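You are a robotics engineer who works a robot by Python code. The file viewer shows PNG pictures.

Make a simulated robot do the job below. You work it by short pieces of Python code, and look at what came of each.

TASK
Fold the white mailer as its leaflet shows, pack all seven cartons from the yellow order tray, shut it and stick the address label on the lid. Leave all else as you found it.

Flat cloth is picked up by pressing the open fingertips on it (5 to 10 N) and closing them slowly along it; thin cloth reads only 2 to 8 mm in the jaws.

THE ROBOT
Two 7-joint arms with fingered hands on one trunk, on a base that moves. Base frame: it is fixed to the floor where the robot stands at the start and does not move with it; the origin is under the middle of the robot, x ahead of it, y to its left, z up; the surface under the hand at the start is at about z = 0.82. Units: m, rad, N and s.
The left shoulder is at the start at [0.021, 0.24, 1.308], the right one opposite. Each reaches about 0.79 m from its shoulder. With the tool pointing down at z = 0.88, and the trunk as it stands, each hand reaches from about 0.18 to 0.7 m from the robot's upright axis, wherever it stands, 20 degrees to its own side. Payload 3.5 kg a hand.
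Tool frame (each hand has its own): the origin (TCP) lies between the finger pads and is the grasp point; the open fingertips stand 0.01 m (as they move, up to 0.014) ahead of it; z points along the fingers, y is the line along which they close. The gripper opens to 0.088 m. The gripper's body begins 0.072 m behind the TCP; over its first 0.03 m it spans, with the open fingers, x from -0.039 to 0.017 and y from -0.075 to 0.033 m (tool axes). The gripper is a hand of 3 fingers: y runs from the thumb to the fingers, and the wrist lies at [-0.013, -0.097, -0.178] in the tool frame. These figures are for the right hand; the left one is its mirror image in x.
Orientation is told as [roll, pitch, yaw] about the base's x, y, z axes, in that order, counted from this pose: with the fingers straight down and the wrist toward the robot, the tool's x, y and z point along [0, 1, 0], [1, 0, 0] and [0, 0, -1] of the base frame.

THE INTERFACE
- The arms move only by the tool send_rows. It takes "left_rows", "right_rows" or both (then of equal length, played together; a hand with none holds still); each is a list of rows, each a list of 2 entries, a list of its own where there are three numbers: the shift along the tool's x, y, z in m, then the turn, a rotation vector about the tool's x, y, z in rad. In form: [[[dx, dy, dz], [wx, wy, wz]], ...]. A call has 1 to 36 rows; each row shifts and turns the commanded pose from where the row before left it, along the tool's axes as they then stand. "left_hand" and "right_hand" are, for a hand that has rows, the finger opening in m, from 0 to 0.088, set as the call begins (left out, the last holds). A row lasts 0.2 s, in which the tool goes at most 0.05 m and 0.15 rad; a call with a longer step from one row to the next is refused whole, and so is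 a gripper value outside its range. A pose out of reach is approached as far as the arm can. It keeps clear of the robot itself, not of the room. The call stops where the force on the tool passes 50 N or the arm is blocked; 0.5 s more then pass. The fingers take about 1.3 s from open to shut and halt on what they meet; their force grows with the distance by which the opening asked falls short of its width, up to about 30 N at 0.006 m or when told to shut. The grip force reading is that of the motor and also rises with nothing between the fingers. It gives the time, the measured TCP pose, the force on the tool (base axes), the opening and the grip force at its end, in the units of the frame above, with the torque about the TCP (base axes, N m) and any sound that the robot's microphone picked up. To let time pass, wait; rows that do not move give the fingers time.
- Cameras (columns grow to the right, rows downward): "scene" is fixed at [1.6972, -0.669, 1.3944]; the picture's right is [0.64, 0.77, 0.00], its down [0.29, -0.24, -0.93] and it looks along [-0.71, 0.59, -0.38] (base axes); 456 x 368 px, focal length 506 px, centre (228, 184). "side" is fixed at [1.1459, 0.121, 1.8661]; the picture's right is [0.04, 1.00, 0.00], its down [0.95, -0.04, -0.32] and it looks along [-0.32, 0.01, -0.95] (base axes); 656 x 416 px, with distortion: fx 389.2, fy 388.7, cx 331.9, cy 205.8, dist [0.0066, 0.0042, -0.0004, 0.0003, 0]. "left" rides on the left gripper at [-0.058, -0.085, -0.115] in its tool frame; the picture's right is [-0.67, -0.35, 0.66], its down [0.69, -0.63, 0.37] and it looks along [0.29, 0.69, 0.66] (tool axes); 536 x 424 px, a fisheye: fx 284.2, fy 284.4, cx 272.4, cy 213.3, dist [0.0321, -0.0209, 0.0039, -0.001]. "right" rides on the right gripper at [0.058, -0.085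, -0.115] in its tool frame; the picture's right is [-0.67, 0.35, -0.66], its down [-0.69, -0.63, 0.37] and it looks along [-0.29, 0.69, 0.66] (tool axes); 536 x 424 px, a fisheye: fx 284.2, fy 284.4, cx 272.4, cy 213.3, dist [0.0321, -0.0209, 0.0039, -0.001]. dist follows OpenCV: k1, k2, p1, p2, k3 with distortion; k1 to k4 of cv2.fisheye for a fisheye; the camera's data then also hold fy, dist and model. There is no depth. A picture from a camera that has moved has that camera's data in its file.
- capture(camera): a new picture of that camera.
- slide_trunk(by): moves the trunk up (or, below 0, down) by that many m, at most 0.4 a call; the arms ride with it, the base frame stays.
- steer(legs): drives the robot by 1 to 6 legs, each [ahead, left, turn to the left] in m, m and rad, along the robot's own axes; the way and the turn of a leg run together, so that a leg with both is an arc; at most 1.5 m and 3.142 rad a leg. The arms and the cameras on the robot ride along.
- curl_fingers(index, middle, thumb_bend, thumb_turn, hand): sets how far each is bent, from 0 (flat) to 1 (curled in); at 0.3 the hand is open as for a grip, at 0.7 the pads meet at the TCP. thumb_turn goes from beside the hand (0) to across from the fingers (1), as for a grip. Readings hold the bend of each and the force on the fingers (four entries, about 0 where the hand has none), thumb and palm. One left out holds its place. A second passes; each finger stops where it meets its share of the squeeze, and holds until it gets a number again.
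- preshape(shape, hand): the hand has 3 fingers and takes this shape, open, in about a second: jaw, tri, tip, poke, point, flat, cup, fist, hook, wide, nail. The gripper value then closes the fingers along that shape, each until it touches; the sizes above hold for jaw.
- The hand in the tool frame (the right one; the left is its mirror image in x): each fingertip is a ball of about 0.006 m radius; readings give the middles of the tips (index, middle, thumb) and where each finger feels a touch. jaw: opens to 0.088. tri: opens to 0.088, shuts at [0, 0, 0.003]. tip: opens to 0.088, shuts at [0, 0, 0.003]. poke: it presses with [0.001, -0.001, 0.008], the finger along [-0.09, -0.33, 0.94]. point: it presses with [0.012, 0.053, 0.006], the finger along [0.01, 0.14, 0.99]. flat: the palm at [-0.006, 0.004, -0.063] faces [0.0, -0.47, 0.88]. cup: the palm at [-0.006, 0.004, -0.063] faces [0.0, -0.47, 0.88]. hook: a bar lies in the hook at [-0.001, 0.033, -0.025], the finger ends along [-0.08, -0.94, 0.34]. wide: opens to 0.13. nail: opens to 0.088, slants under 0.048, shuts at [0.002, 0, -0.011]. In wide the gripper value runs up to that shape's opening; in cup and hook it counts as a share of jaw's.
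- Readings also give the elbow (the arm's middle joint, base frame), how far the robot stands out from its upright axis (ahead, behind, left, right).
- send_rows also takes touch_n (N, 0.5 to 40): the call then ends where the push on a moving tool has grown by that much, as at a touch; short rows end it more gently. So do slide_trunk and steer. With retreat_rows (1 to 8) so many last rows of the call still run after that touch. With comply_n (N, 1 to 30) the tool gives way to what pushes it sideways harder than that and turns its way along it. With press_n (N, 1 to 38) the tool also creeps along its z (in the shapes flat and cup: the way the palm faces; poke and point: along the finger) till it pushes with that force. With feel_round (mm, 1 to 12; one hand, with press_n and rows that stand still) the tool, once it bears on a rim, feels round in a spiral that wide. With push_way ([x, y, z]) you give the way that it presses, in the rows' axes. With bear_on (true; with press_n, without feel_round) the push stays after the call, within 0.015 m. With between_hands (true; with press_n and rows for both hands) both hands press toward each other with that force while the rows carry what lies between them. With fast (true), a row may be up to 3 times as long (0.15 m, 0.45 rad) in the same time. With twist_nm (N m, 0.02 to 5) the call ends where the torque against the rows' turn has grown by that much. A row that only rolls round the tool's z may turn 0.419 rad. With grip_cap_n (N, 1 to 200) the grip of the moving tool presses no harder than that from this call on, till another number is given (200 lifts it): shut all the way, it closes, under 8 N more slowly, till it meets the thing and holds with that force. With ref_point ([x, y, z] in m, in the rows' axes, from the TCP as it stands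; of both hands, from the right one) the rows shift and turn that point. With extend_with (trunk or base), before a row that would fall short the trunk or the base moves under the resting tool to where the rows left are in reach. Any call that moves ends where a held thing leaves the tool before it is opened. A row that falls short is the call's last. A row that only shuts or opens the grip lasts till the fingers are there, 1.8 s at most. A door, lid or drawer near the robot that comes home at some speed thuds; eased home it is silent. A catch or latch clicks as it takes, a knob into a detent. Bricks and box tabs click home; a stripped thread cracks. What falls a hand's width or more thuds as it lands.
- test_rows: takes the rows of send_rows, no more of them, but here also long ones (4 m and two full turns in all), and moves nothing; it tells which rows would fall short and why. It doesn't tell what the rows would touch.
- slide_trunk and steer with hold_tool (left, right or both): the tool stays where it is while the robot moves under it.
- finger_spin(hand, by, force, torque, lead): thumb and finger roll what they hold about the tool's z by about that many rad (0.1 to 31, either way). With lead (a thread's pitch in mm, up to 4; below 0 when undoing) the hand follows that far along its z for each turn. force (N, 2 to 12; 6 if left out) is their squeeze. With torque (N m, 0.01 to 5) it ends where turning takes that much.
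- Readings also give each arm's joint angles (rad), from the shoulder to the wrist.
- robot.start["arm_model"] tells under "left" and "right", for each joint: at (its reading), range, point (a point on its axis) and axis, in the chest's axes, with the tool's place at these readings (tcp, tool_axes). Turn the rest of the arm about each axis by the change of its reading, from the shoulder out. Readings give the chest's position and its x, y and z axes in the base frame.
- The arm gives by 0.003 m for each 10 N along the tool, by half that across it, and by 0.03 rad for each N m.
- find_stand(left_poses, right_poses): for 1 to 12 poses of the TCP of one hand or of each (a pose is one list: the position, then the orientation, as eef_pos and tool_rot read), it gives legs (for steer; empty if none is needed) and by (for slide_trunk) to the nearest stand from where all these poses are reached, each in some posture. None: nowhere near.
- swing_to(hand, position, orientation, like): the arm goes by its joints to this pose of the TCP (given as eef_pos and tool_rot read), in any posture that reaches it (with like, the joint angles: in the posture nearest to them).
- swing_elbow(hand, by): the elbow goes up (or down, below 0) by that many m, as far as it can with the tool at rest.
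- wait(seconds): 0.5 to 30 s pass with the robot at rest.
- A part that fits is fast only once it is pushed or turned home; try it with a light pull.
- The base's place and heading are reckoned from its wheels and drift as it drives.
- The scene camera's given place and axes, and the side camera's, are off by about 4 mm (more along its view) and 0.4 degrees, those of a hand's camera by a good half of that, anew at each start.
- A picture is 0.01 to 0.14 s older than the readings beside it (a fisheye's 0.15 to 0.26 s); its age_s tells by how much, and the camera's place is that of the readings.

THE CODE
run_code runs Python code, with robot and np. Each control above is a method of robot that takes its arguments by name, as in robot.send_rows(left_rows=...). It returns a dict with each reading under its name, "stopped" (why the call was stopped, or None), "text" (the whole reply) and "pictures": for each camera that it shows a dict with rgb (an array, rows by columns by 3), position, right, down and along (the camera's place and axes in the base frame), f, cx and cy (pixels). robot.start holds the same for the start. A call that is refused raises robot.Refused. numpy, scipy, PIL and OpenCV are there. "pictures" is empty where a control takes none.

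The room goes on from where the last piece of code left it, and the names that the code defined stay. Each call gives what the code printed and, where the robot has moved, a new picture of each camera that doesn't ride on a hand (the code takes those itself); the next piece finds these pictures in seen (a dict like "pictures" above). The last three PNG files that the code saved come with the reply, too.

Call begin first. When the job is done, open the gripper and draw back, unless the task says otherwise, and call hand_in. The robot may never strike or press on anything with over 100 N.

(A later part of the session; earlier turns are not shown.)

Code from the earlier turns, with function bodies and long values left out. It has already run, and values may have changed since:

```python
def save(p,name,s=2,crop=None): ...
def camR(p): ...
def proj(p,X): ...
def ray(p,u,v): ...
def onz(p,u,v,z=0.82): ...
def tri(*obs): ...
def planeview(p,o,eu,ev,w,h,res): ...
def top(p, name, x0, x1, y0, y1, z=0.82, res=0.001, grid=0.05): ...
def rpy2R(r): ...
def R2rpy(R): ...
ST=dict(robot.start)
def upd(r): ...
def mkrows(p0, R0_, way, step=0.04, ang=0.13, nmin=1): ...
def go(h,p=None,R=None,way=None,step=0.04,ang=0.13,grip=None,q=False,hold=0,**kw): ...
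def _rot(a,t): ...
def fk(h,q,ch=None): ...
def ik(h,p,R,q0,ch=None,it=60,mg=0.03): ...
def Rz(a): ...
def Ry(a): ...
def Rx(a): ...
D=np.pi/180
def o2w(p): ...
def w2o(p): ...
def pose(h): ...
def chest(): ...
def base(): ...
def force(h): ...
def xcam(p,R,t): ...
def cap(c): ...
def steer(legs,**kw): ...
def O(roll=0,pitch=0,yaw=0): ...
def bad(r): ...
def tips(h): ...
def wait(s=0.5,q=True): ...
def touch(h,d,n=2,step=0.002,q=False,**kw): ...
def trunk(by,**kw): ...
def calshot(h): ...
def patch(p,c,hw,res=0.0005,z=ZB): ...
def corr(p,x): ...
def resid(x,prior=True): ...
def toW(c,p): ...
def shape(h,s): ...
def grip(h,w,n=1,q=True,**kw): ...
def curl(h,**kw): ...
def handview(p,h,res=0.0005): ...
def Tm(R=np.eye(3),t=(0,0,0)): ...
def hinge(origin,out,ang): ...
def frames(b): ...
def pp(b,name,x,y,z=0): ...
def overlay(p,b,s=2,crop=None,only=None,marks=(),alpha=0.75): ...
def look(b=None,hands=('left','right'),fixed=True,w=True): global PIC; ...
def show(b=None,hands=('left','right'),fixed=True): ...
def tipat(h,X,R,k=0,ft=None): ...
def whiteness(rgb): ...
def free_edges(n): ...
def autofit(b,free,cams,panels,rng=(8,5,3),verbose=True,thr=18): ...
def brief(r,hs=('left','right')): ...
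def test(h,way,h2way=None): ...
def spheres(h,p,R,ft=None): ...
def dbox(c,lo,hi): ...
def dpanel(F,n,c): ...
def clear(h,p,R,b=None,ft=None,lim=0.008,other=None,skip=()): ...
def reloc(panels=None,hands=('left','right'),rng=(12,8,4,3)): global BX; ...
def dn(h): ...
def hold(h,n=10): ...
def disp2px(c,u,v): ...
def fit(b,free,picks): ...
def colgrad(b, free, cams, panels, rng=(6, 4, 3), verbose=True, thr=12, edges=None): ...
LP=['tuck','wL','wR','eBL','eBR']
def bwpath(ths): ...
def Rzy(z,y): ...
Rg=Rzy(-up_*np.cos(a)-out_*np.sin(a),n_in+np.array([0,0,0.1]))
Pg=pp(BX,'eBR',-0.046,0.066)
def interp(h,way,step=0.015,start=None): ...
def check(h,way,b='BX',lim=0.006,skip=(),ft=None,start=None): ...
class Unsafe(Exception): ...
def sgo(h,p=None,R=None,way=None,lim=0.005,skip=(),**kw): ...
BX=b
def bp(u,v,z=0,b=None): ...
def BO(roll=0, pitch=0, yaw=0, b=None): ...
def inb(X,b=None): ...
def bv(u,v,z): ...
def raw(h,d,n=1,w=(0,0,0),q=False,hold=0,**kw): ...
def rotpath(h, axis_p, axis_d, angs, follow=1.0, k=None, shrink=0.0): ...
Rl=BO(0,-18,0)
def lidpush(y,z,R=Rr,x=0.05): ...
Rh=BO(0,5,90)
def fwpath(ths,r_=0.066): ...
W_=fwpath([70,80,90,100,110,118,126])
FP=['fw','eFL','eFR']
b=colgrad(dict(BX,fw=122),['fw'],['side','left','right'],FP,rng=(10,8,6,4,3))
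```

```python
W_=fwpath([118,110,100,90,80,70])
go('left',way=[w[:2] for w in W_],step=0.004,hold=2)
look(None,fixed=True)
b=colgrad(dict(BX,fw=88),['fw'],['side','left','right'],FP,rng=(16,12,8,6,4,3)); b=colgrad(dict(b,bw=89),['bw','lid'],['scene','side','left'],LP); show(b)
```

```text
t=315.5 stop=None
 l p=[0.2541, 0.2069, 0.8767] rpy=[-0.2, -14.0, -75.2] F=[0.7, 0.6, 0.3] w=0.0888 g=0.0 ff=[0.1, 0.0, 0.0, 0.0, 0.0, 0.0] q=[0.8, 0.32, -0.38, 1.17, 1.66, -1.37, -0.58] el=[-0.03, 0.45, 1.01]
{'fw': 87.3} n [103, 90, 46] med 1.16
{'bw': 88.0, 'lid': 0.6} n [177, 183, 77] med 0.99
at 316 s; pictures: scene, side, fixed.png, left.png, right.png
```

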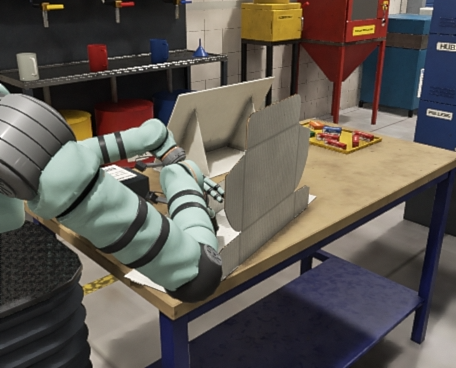

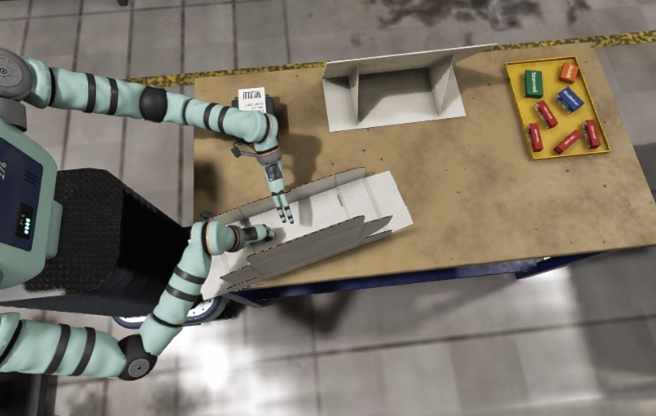

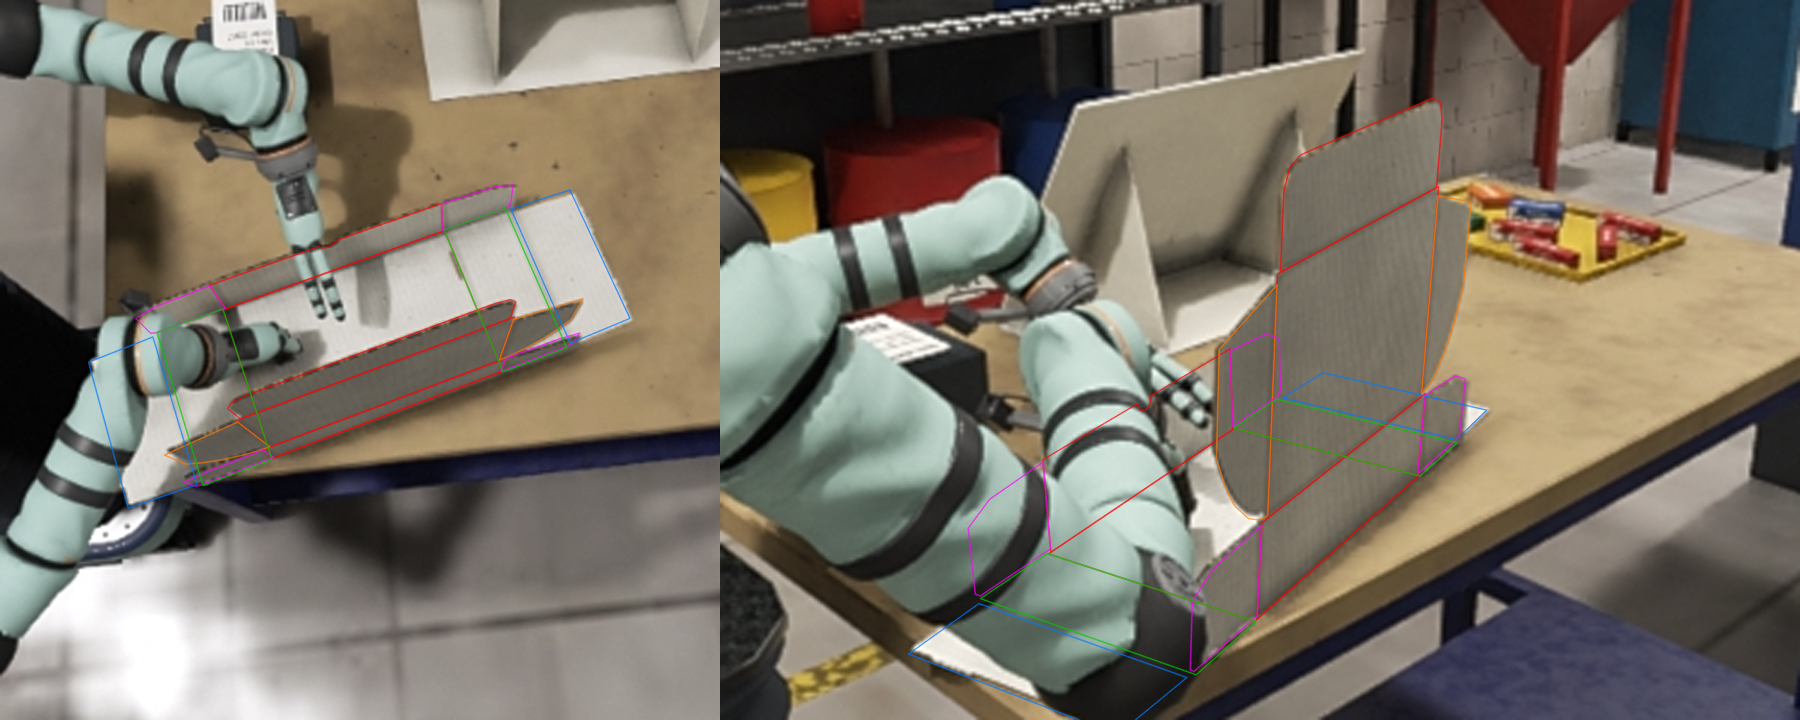

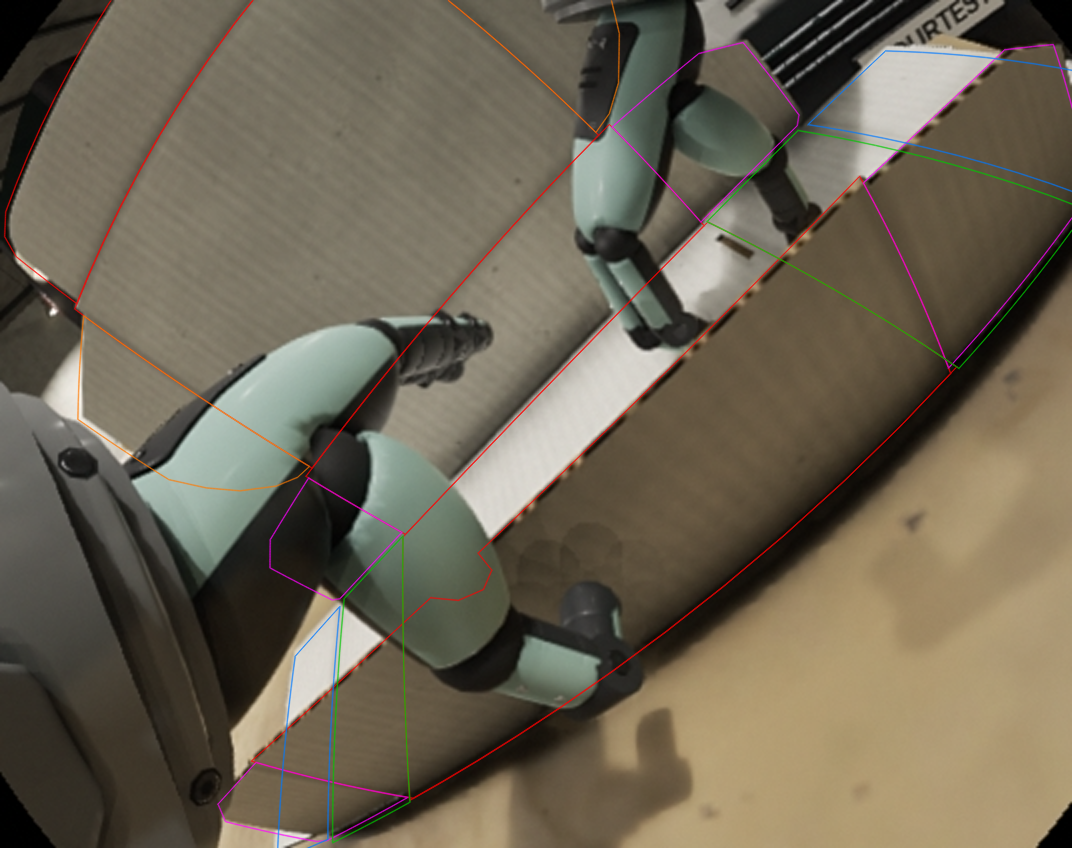

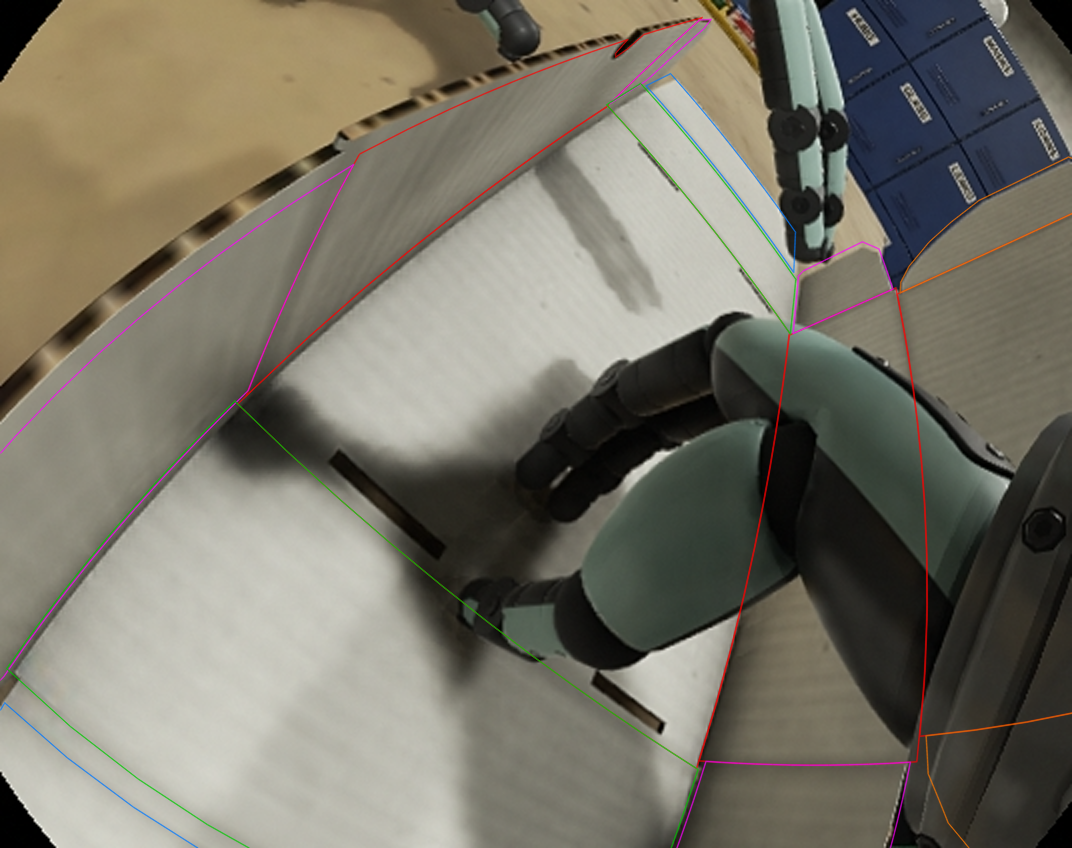

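```python
BX=dict(b,fw=86.5)
p,R=pose('right'); go('right',p+[0,0,0.02],R,q=True)
sgo('right',way=[(bp(0.17,-0.005,0.11),Rh),(np.array([0.03,0.04,0.98]),O(0,0,10)),(np.array([0.03,-0.12,0.98]),O(0,0,15))],q=True)
p,R=pose('left'); go('left',way=[(p+bv(0,-0.01,0.0),R),(p+bv(0,-0.02,0.06),R)],q=True)
shape('left','jaw'); grip('left',0.04)
look(None)
b=autofit(BX,['X','Y','yaw'],['left','right','side'],['iL','iR'],rng=(6,3)); b=colgrad(b,['fw'],['side','left','right'],FP); BX=b; show(b)
Rg=BO(0,-3,0); Pg=pp(BX,'fw',0,0.05)
print(check('left',[(Pg+[0,0,0.06],Rg),(Pg,Rg)]))
def carry(h,b0,bs):
    p,R=pose(h); W_=[]
    for X,Y,yw in bs:
        Q=Rz((yw-b0['yaw'])*D); W_.append((np.array([X,Y,0])+Q@(p-[b0['X'],b0['Y'],0]),Q@R))
    return W_
```

```text
t=318.9 stop=None
 r p=[0.0428, 0.0455, 0.9738] rpy=[0.0, 0.7, 10.6] F=[0.7, -0.3, 0.1] w=0.0310 g=0.0 ff=[0.0, 0.0, 0.0, 0.0, 0.0, 0.1] q=[0.45, 0.39, -0.53, 2.51, 1.4, -2.71, 1.87] el=[-0.13, -0.17, 0.95]
  | right hand out of reach, approached as far as the arm can: row 7 (row 7: joint 4 at its end (1 is at the shoulder); short by 0.015 m and 0.017 rad)
Traceback (most recent call last):
  File "code52", line 4, in <module>
    sgo('right',way=[(bp(0.17,-0.005,0.11),Rh),(np.array([0.03,0.04,0.98]),O(0,0,10)),(np.array([0.03,-0.12,0.98]),O(0,0,15))],q=True)
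    ~~~^^^^^^^^^^^^^^^^^^^^^^^^^^^^^^^^^^^^^^^^^^^^^^^^^^^^^^^^^^^^^^^^^^^^^^^^^^^^^^^^^^^^^^^^^^^^^^^^^^^^^^^^^^^^^^^^^^^^^^^^^^^^^^^
  File "code39", line 23, in sgo
    raise Unsafe('move ended early')
Unsafe: move ended early
at 319 s; pictures: scene, side
```

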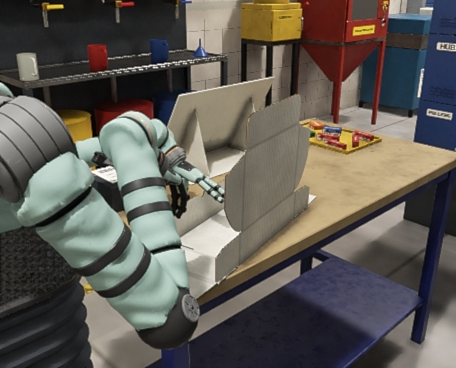

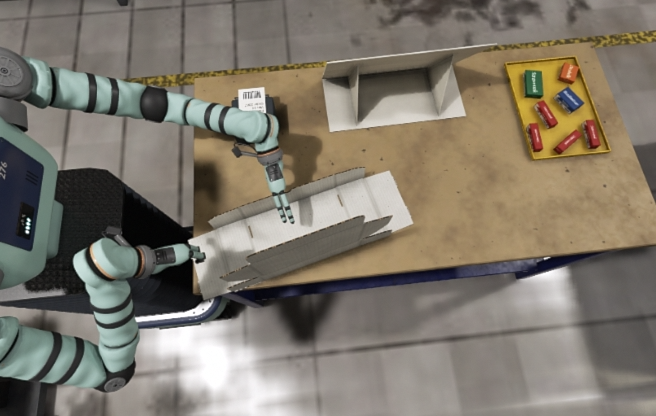

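```python
sgo('right',way=[(np.array([0.05,-0.05,0.95]),O(0,5,5)),(np.array([0.03,-0.25,0.96]),O(0,0,0))],q=True)
p,R=pose('left'); go('left',way=[(p+bv(0,-0.01,0.0),R),(p+bv(0,-0.02,0.06),R)],q=True)
shape('left','jaw'); grip('left',0.04)
look(None)
b=autofit(BX,['X','Y','yaw'],['left','right','side'],['iL','iR'],rng=(6,3)); b=colgrad(b,['fw'],['side','left','right'],FP); BX=b; show(b)
Rg=BO(0,-3,0); Pg=pp(BX,'fw',0,0.05)
print(check('left',[(Pg+[0,0,0.06],Rg),(Pg,Rg)]))
def carry(h,b0,bs):
    p,R=pose(h); W_=[]
    for X,Y,yw in bs:
        Q=Rz((yw-b0['yaw'])*D); W_.append((np.array([X,Y,0])+Q@(p-[b0['X'],b0['Y'],0]),Q@R))
    return W_
```

```text
{'X': 0.3028, 'Y': 0.1255, 'yaw': 193.9} n [48, 11, 86] med 0.42
{'fw': 85.3} n [115, 101, 0] med 0.75
{}
at 326 s; pictures: scene, side, fixed.png, left.png, right.png
```

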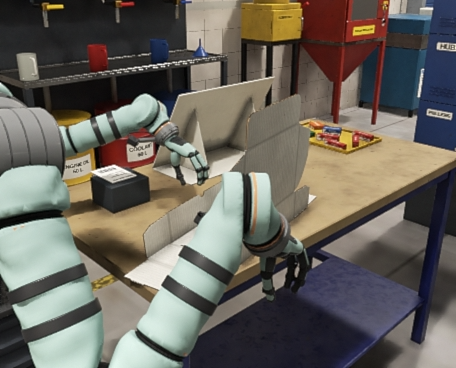

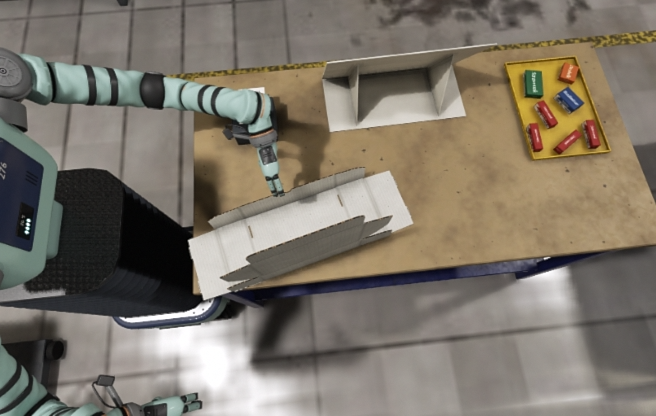

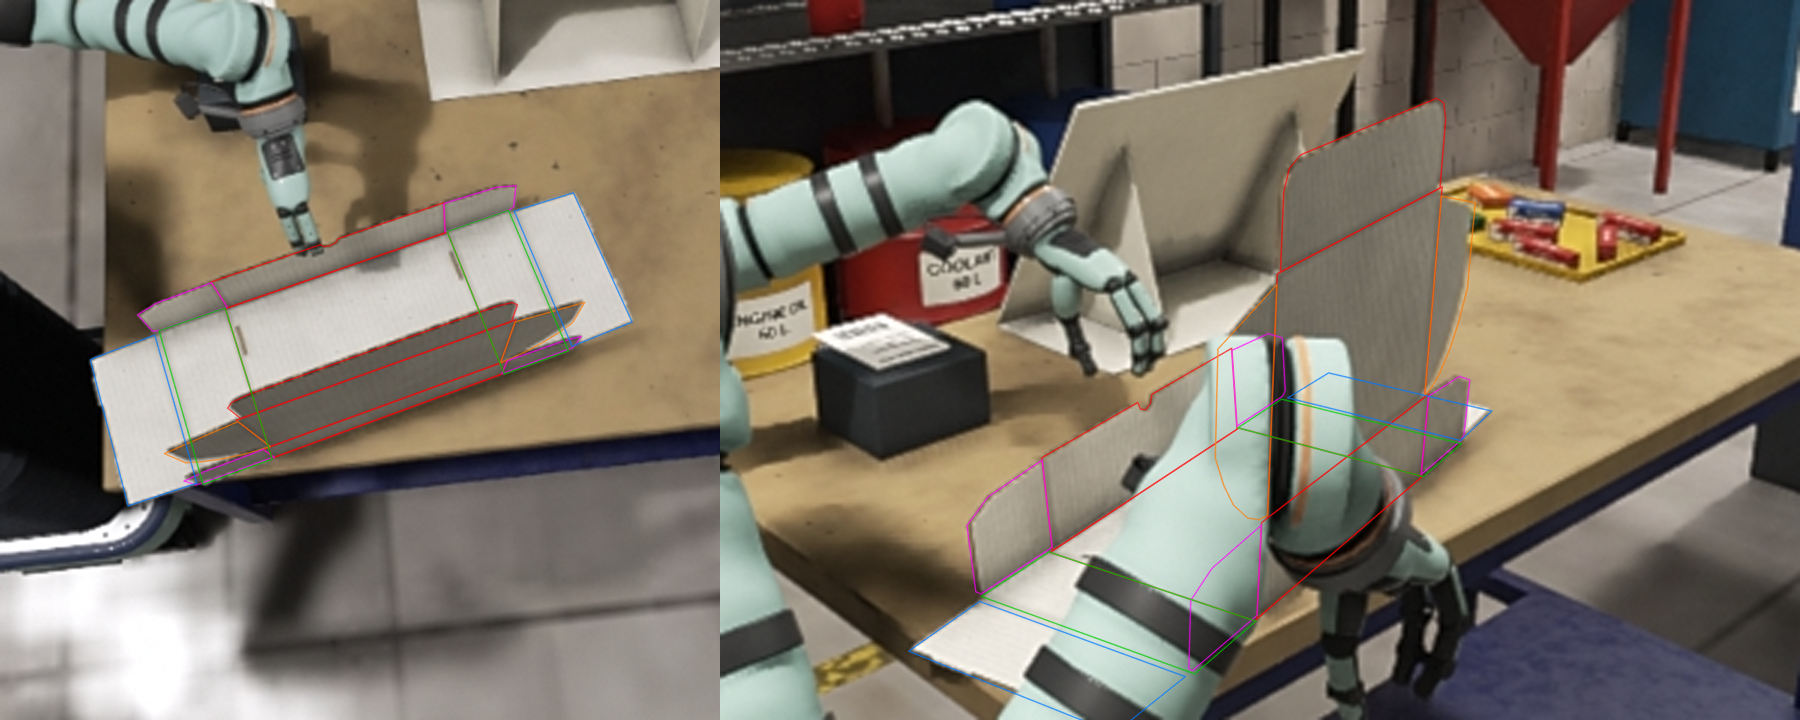

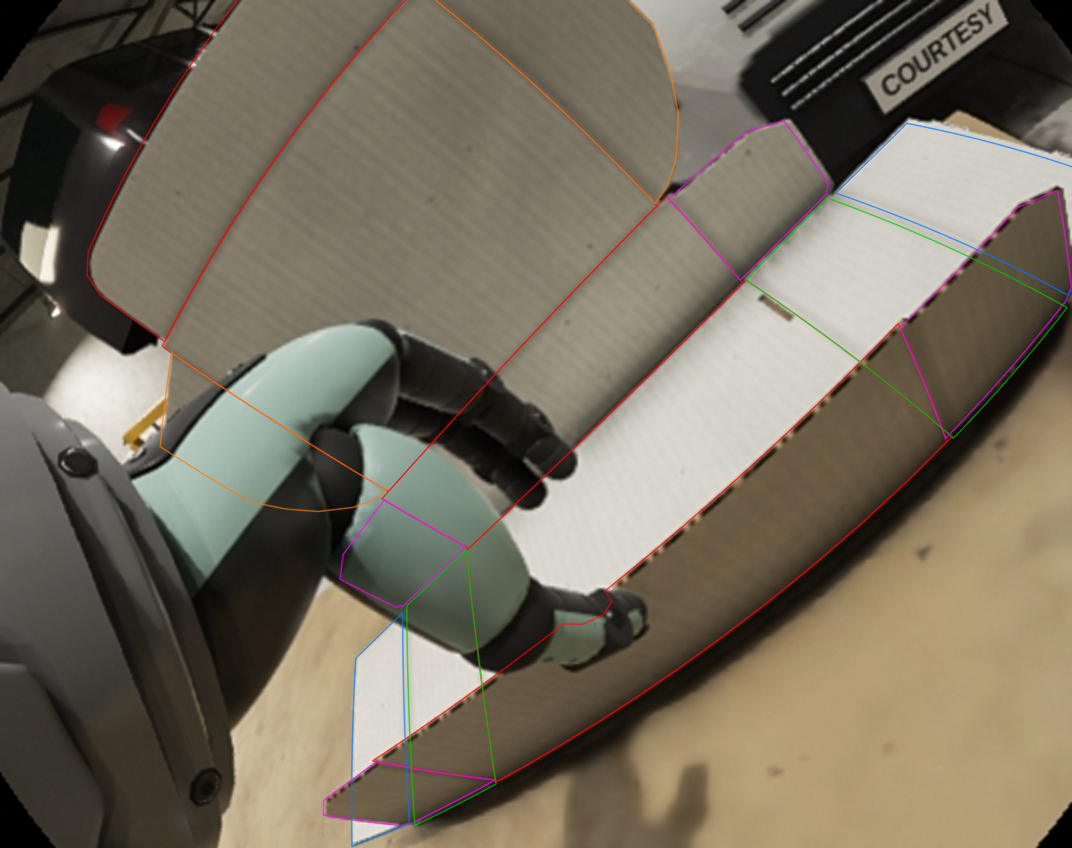

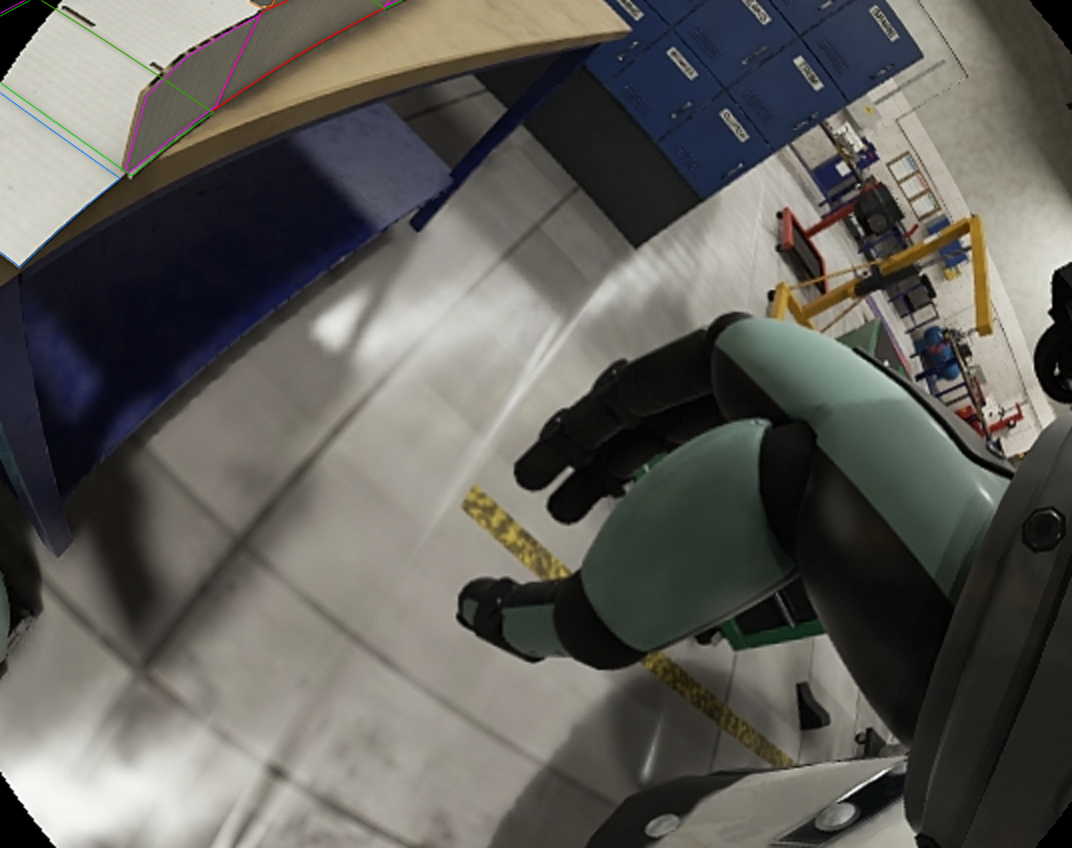

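```python
Pg=pp(BX,'fw',0,0.05)+Rg[:,1]*0.003
sgo('left',way=[(Pg+[0,0,0.06],Rg),(Pg,Rg)],q=True)
grip('left',0.0,n=4,q=False,grip_cap_n=22)
B0=dict(BX)
W_=carry('left',B0,[(0.297,0.112,205),(0.29,0.10,220),(0.28,0.092,235)])
go('left',way=W_,step=0.008,ang=0.04)
look(None,hands=('left',))
b=autofit(dict(BX,X=0.28,Y=0.092,yaw=233),['X','Y','yaw'],['side'],['iL','iR'],rng=(14,10,6,3)); show(b,hands=('left',))
```

```text
t=330.0 stop=None
 l p=[0.2796, 0.2166, 0.8715] rpy=[0.1, -3.1, -76.3] F=[-0.9, 0.9, -0.8] w=0.0001 g=22.5 ff=[10.1, 9.3, 0.1, 0.0, 19.7, 0.1] q=[0.96, 0.32, -0.48, 0.97, 1.62, -1.44, -0.55] el=[-0.0, 0.43, 1.04]
t=334.2 stop=None
 l p=[0.2024, 0.145, 0.8719] rpy=[0.2, -2.9, -35.2] F=[0.1, 0.1, -0.2] w=0.0001 g=22.0 ff=[9.4, 10.5, 0.0, 0.0, 19.7, 0.0] q=[0.68, 0.22, -0.62, 1.61, 0.8, -1.47, 0.69] el=[-0.07, 0.42, 0.97]
{'X': 0.2802, 'Y': 0.0893, 'yaw': 232.6} n [67] med 0.25
at 335 s; pictures: scene, side, fixed.png, left.png
```

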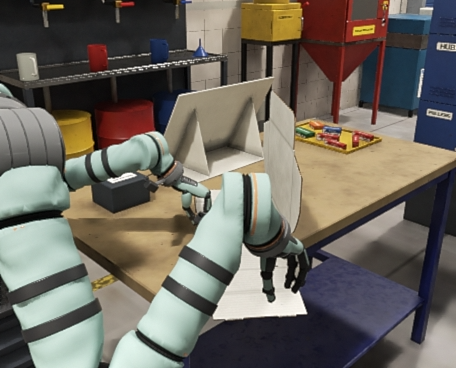

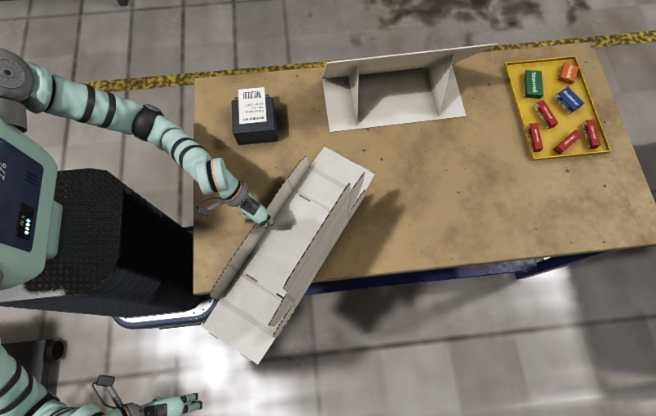

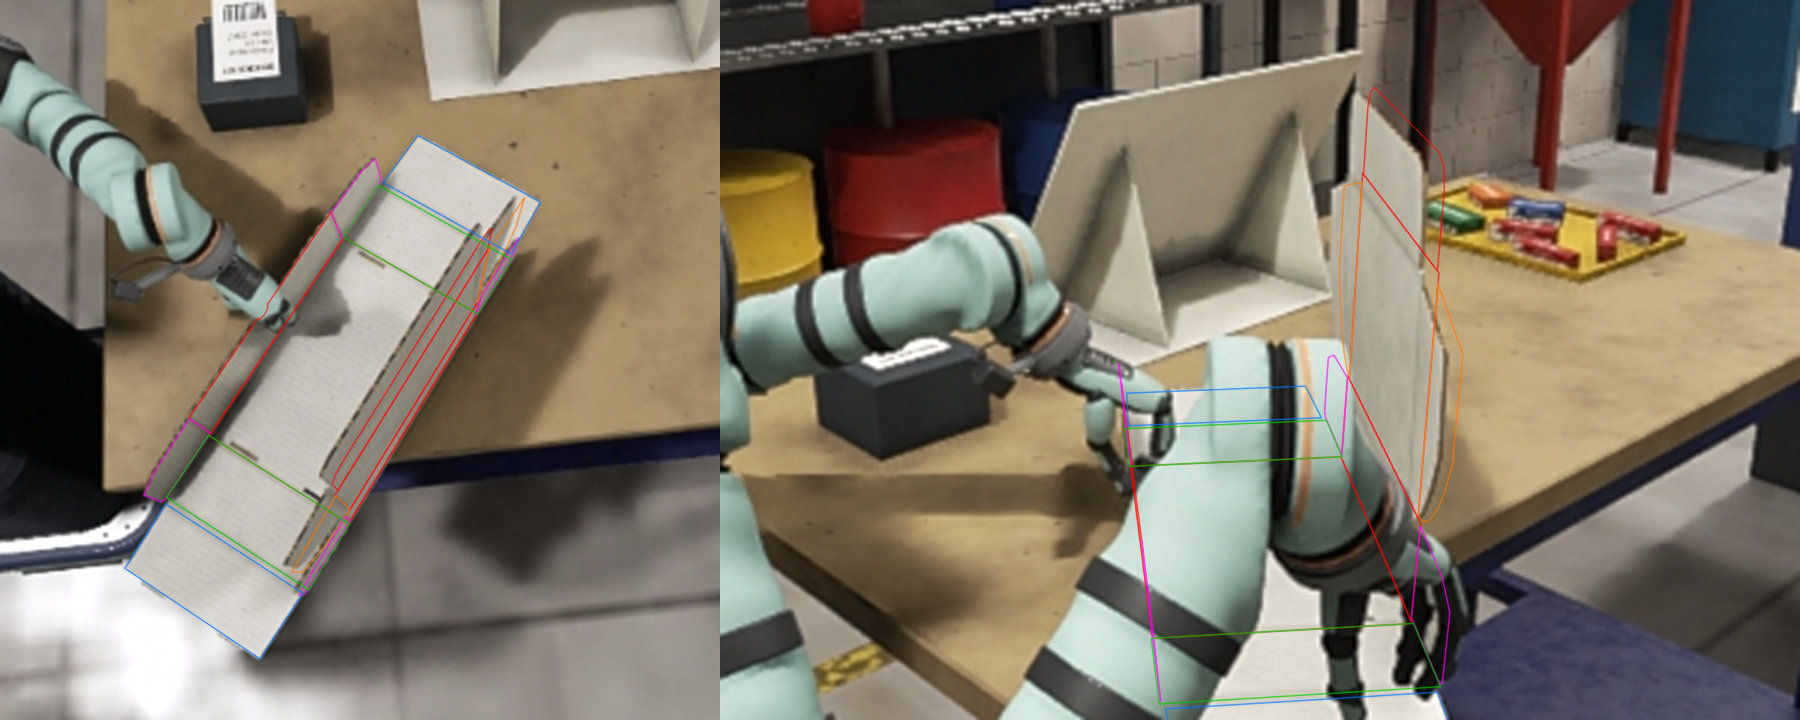

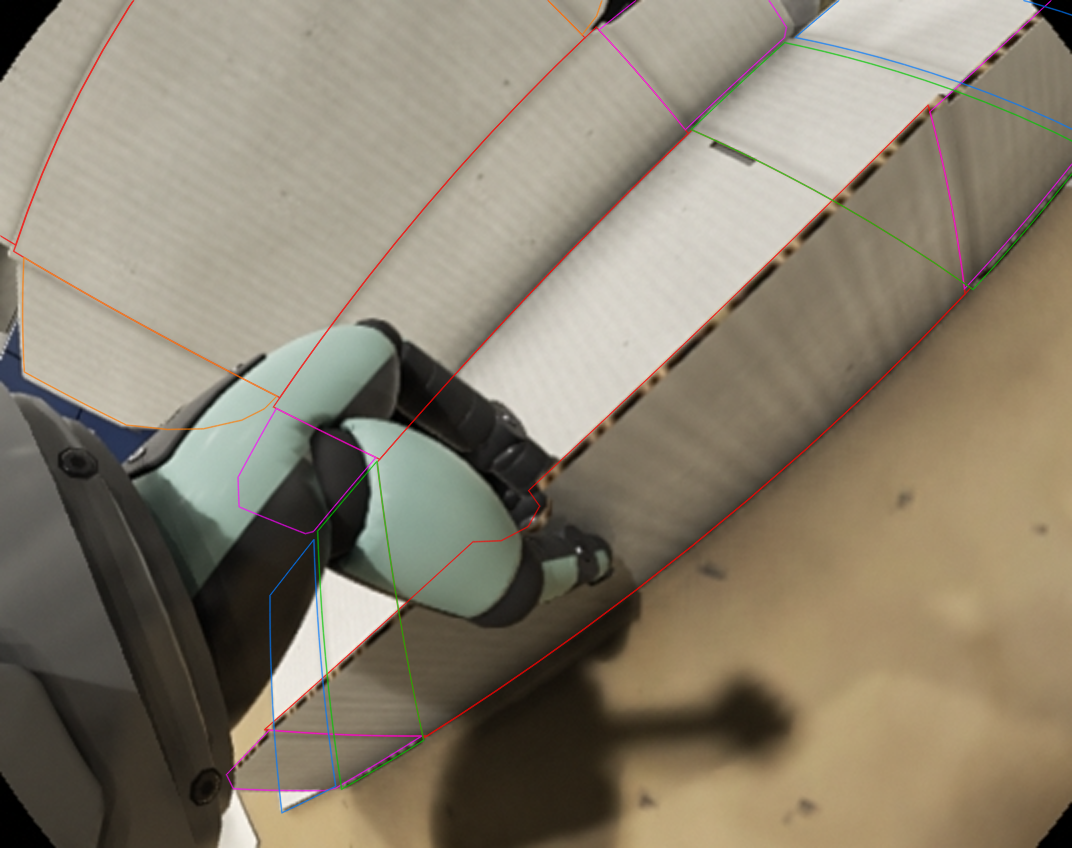

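```python
W_=carry('left',dict(B0,X=0.28,Y=0.092,yaw=235),[(0.26,0.088,250),(0.23,0.088,265),(0.19,0.088,271)])
go('left',way=W_,step=0.008,ang=0.04)
grip('left',0.04)
p,R=pose('left'); go('left',p+[0,0,0.07],R,q=True)
BX=dict(BX,X=0.19,Y=0.088,yaw=270,bw=90)
steer([[0,-0.06,0]])
sgo('right',[0.11,-0.17,0.97],O(0,0,30),q=True)
look(None)
BX=autofit(BX,['X','Y','yaw'],['side'],['iL','iR'],rng=(14,10,6,3))
reloc(['iL','iR','eFL','eFR','fw'])
b=colgrad(BX,['bw','lid'],['scene','side','left','right'],LP,rng=(8,6,4,3)); b=colgrad(b,['fw'],['side','left','right'],FP); BX=b; show(b)
```

```text
t=339.2 stop=None
 l p=[0.0959, 0.0861, 0.8713] rpy=[0.5, -3.2, 0.9] F=[-0.5, -0.2, -0.1] w=0.0001 g=22.4 ff=[7.5, 11.9, 0.0, 0.1, 19.5, 0.0] q=[0.61, -0.01, -0.94, 1.75, 0.52, -2.14, 1.83] el=[-0.1, 0.35, 0.95]
t=343.1 stop=None
 l p=[0.0959, 0.0225, 0.9407] rpy=[0.6, -3.1, 0.9] F=[0.1, 0.5, 1.5] w=0.0395 g=0.0 ff=[0.0, 0.0, 0.0, 0.0, 0.0, 0.0] q=[0.7, -0.06, -0.86, 1.85, 0.76, -2.47, 1.96] el=[-0.08, 0.27, 0.97]
 r p=[0.0297, -0.3142, 0.9571] rpy=[0.6, 0.1, 0.1] F=[-0.1, 0.4, -0.2] w=0.0310 g=0.2 ff=[0.0, 0.0, 0.0, 0.0, 0.1, 0.0] q=[-0.05, 0.51, 0.56, 2.35, 1.5, -2.13, 0.73] el=[-0.28, -0.3, 0.95]
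base [-0.3068  0.0983 -0.0079] [0.453, 0.254, 0.302, 0.487]
{'X': 0.1933, 'Y': 0.0935, 'yaw': 274.8} n [66] med 0.24
{'X': 0.1934, 'Y': 0.0932, 'yaw': 274.8} n [81] med 0.25
{'X': 0.1891, 'Y': 0.0928, 'yaw': 275.0} n [75, 30] med 0.71
base [-0.3025  0.1009 -0.0118]
{'bw': 92.5, 'lid': -0.2} n [177, 167, 61, 83] med 0.75
{'fw': 87.0} n [105, 86, 61] med 0.75
at 346 s; pictures: scene, side, fixed.png, left.png, right.png
```

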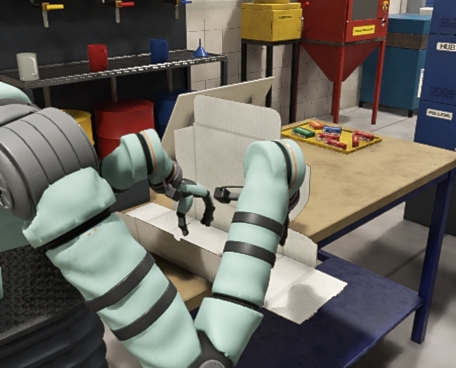

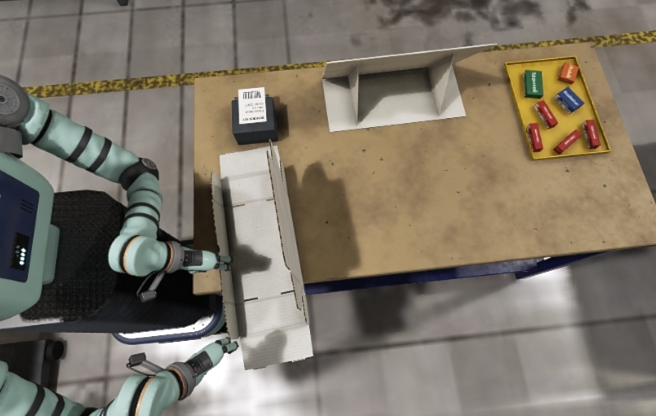

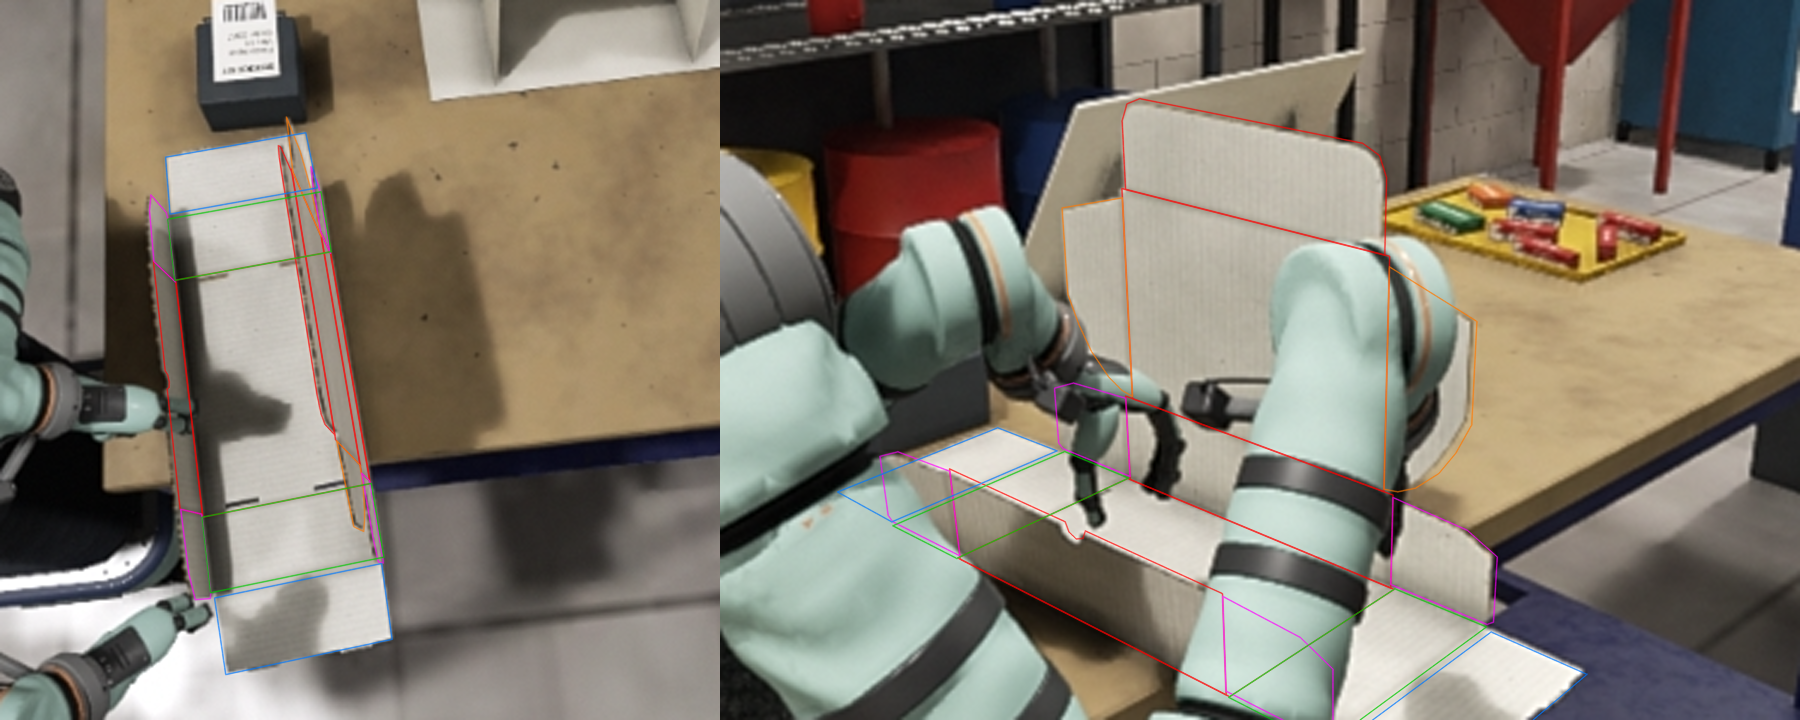

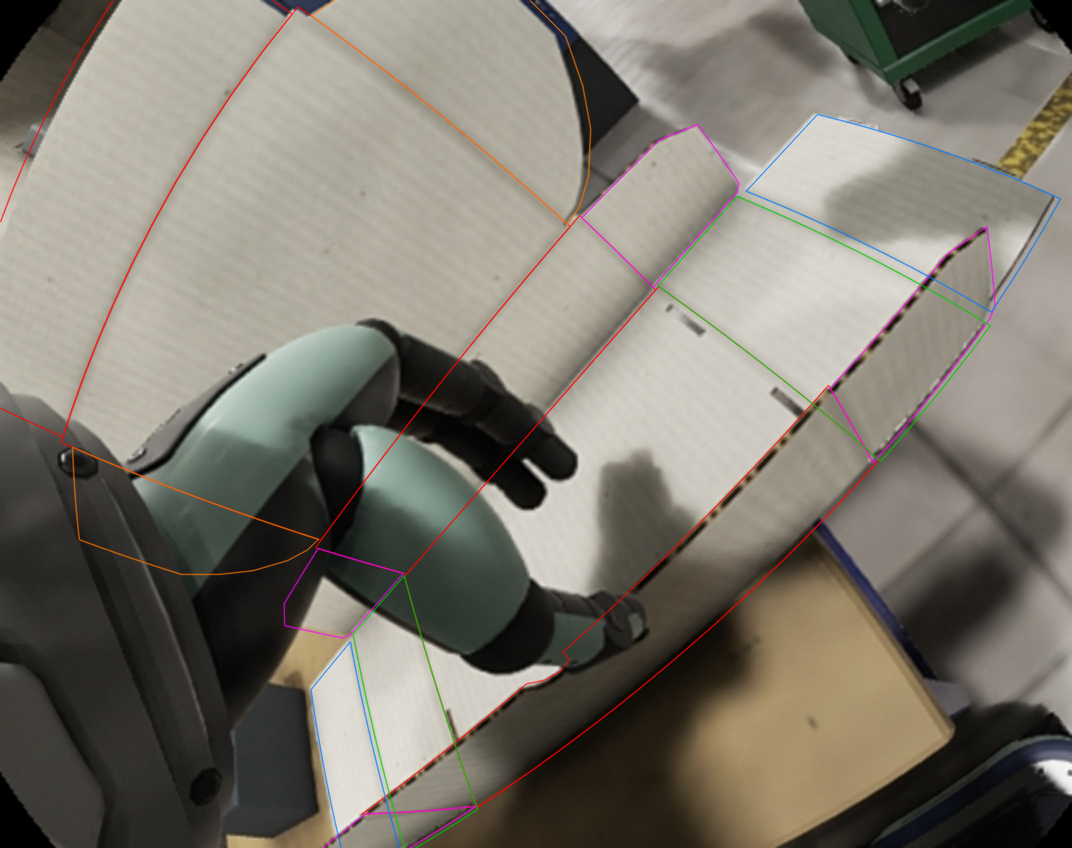

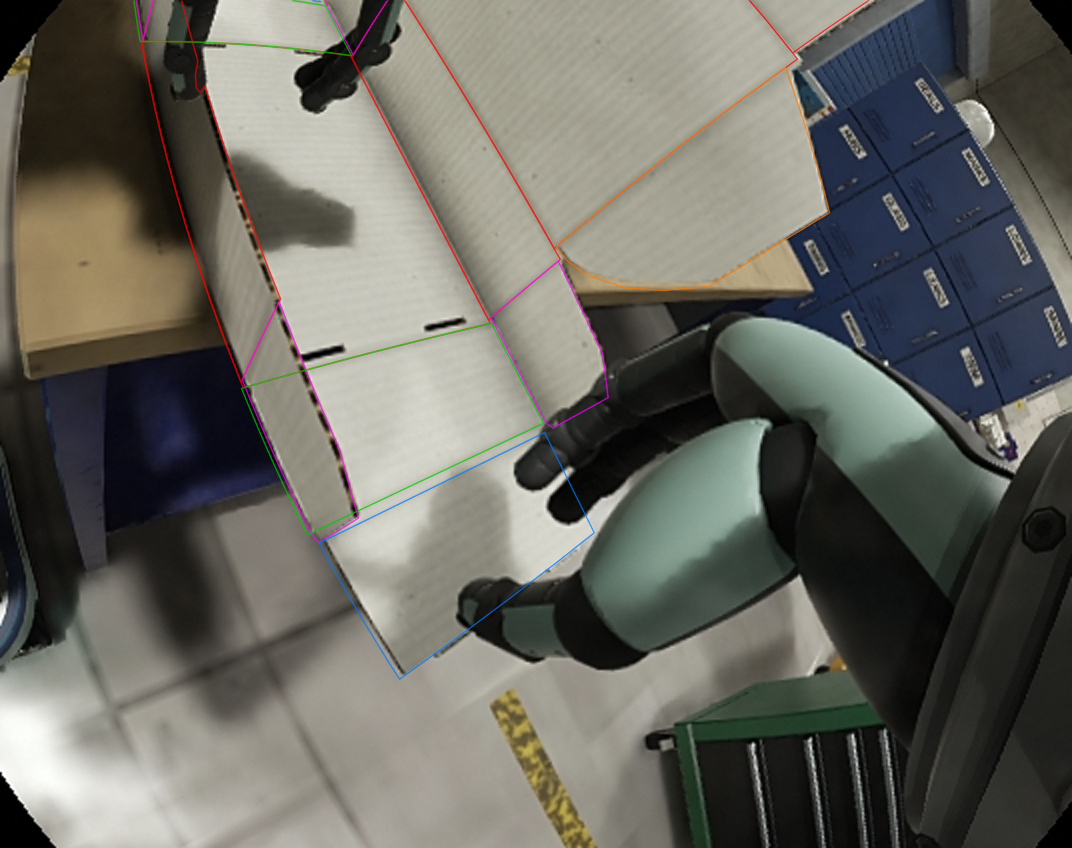

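```python
Rh=BO(0,4,-25)
sgo('left',way=[(bp(-0.0,-0.03,0.13),BO(0,0,-10)),(bp(-0.02,0.012,0.10),Rh),(bp(-0.02,0.012,0.024),Rh)],grip=0.03,q=True)
touch('left',[0,0,-0.02],q=True); hold('left',14)
shape('right','point'); wait(1); print(ST['right_fingertips'])
def earpath(h,name,phis,hgt=0.047,y=0.068,gap=0.0075):
    s=1 if name[2]=='R' else -1; W_=[]
    for ph in phis:
        b=dict(BX); b[name]=ph
        if name[1]=='F':
            R=BO(0,-10,s*np.interp(ph,[0,90,130],[10,70,85])); x=s*hgt
        else:
            R=BO(s*np.interp(ph,[0,70],[-12,0])*0,np.interp(ph,[0,40,90],[-25,-20,-10]),s*np.interp(ph,[0,40,90,130],[100,95,80,70])); x=-s*hgt
        W_.append((tipat(h,pp(b,name,x,y,-gap),R,0),R,b))
    return W_
ot=spheres('left',*pose('left'))
for nm in('eFR','eBR'):
    W_=earpath('right',nm,[-15,0,20,40,60,80,100,115,128])
    for p,R,b in W_: print(nm,b[nm],np.round(p,3),clear('right',p,R,b,other=ot,lim=0.006))
    test('right',W_)
```

```text
t=350.9 stop=None
 l p=[0.2043, 0.1133, 0.8318] rpy=[-0.1, 3.2, -20.0] F=[2.2, 1.8, 12.5] w=0.0317 g=0.0 ff=[12.9, 0.2, 0.1, 0.0, 0.0, 0.0] q=[0.78, 0.34, -0.85, 1.55, 0.81, -1.49, 1.14] el=[-0.04, 0.39, 1.0]
[[0.0118, 0.0531, -0.0001], [-0.0085, -0.0057, -0.0487], [0.0146, 0.0254, -0.0213]]
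eFR -15 [ 0.044 -0.14   0.858] {'idx/eFR': -3, 'idxT/eFR': 0}
eFR 0 [ 0.061 -0.142  0.859] {'idx/eFR': -3, 'idxT/eFR': 0}
eFR 20 [ 0.092 -0.149  0.86 ] {'idx/eFR': -2, 'idxT/eFR': 0}
eFR 40 [ 0.122 -0.146  0.861] {'idx/eFR': -2, 'idxT/eFR': 0}
eFR 60 [ 0.148 -0.134  0.862] {'idx/eFR': -2, 'idxT/eFR': 0}
eFR 80 [ 0.169 -0.116  0.863] {'idx/eFR': -1, 'idxT/eFR': 0}
eFR 100 [ 0.179 -0.093  0.863] {'idx/eFR': -1, 'idxT/eFR': 0}
eFR 115 [ 0.18  -0.075  0.863] {'idx/eFR': 0, 'idxT/eFR': 0}
eFR 128 [ 0.176 -0.061  0.862] {'idx/eFR': 0, 'idxT/eFR': 0}
right every row is in reach
right fingertips at the last pose, as now bent (base frame): [[1.047, -0.118, 0.871], [1.113, -0.099, 0.908], [1.077, -0.121, 0.888]]
eBR -15 [ 0.348 -0.139  0.847] {'idx/eBR': 0, 'idxT/eBR': 0}
eBR 0 [ 0.331 -0.144  0.847] {'idx/eBR': 1, 'idxT/eBR': 0}
eBR 20 [ 0.306 -0.147  0.848] {'idx/eBR': 2, 'idxT/eBR': 0}
eBR 40 [ 0.281 -0.141  0.849] {'idx/eBR': 3, 'idxT/eBR': 0}
eBR 60 [ 0.258 -0.129  0.852] {'idx/eBR': 2, 'idxT/eBR': 0}
eBR 80 [ 0.24  -0.111  0.855] {'idx/eBR': 0, 'idxT/eBR': 0}
eBR 100 [ 0.231 -0.088  0.857] {'idx/eBR': -1, 'idxT/eBR': 0}
eBR 115 [ 0.229 -0.071  0.857] {'idx/eBR': -2, 'idxT/eBR': 0}
eBR 128 [ 0.231 -0.056  0.857] {'idx/eBR': -2, 'idxT/eBR': 0}
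right right hand would fall short: row 1, 2, 3, 4 (row 1: the arm is stretched; short by 0.076 m and 0.401 rad; another posture of the arm reaches the last pose; with extend_with the robot looks for a place from which the rows are in reach)
right fingertips at the last pose, as now bent (base frame): [[1.041, -0.05, 0.866], [1.11, -0.047, 0.903], [1.069, -0.06, 0.883]]
at 353 s; pictures: scene, side
```

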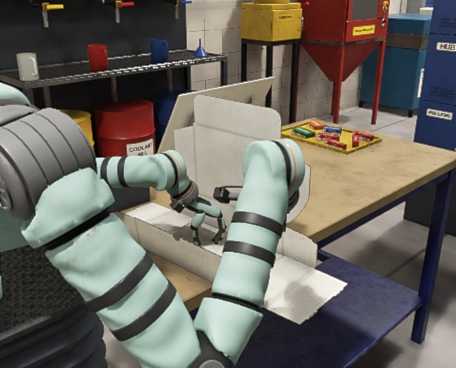

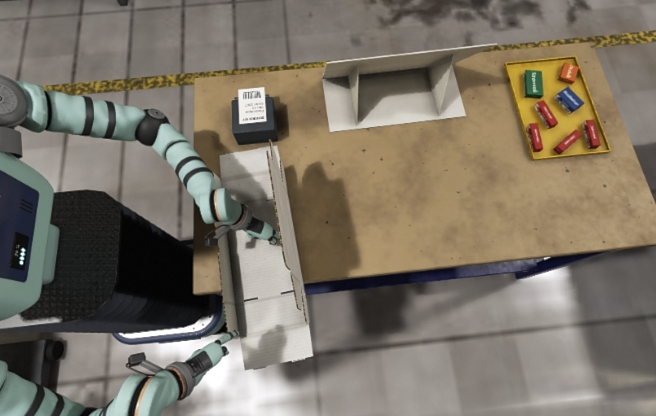

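```python
W_=earpath('right','eFR',[-22,0,15,30,45,60,75,90,105,115,123])
sgo('right',way=[(W_[0][0]+[0,0,0.07],W_[0][1]),W_[0][:2]],q=True)
go('right',way=[w[:2] for w in W_[1:]],step=0.008,ang=0.1,hold=3)
look(None)
b=colgrad(dict(BX,eFR=124),['eFR'],['side','left','right'],['eFR'],rng=(10,8,6,4,3)); show(b)
```

```text
t=355.4 stop=None
 r p=[0.0509, -0.1408, 0.9336] rpy=[-0.2, -8.5, 17.0] F=[0.1, -0.7, 0.8] w=0.0804 g=0.0 ff=[0.1, 0.1, 0.0, 0.0, 0.0, 0.1] q=[-0.08, 0.5, 0.0, 2.51, 1.04, -1.73, 0.67] el=[-0.29, -0.28, 0.94]
  | right hand out of reach, approached as far as the arm can: row 3 (row 3: joint 4 at its end (1 is at the shoulder); short by 0.015 m and 0.052 rad)
Traceback (most recent call last):
  File "code57", line 3, in <module>
    sgo('right',way=[(W_[0][0]+[0,0,0.07],W_[0][1]),W_[0][:2]],q=True)
    ~~~^^^^^^^^^^^^^^^^^^^^^^^^^^^^^^^^^^^^^^^^^^^^^^^^^^^^^^^^^^^^^^^
  File "code39", line 23, in sgo
    raise Unsafe('move ended early')
Unsafe: move ended early
at 355 s; pictures: scene, side
```

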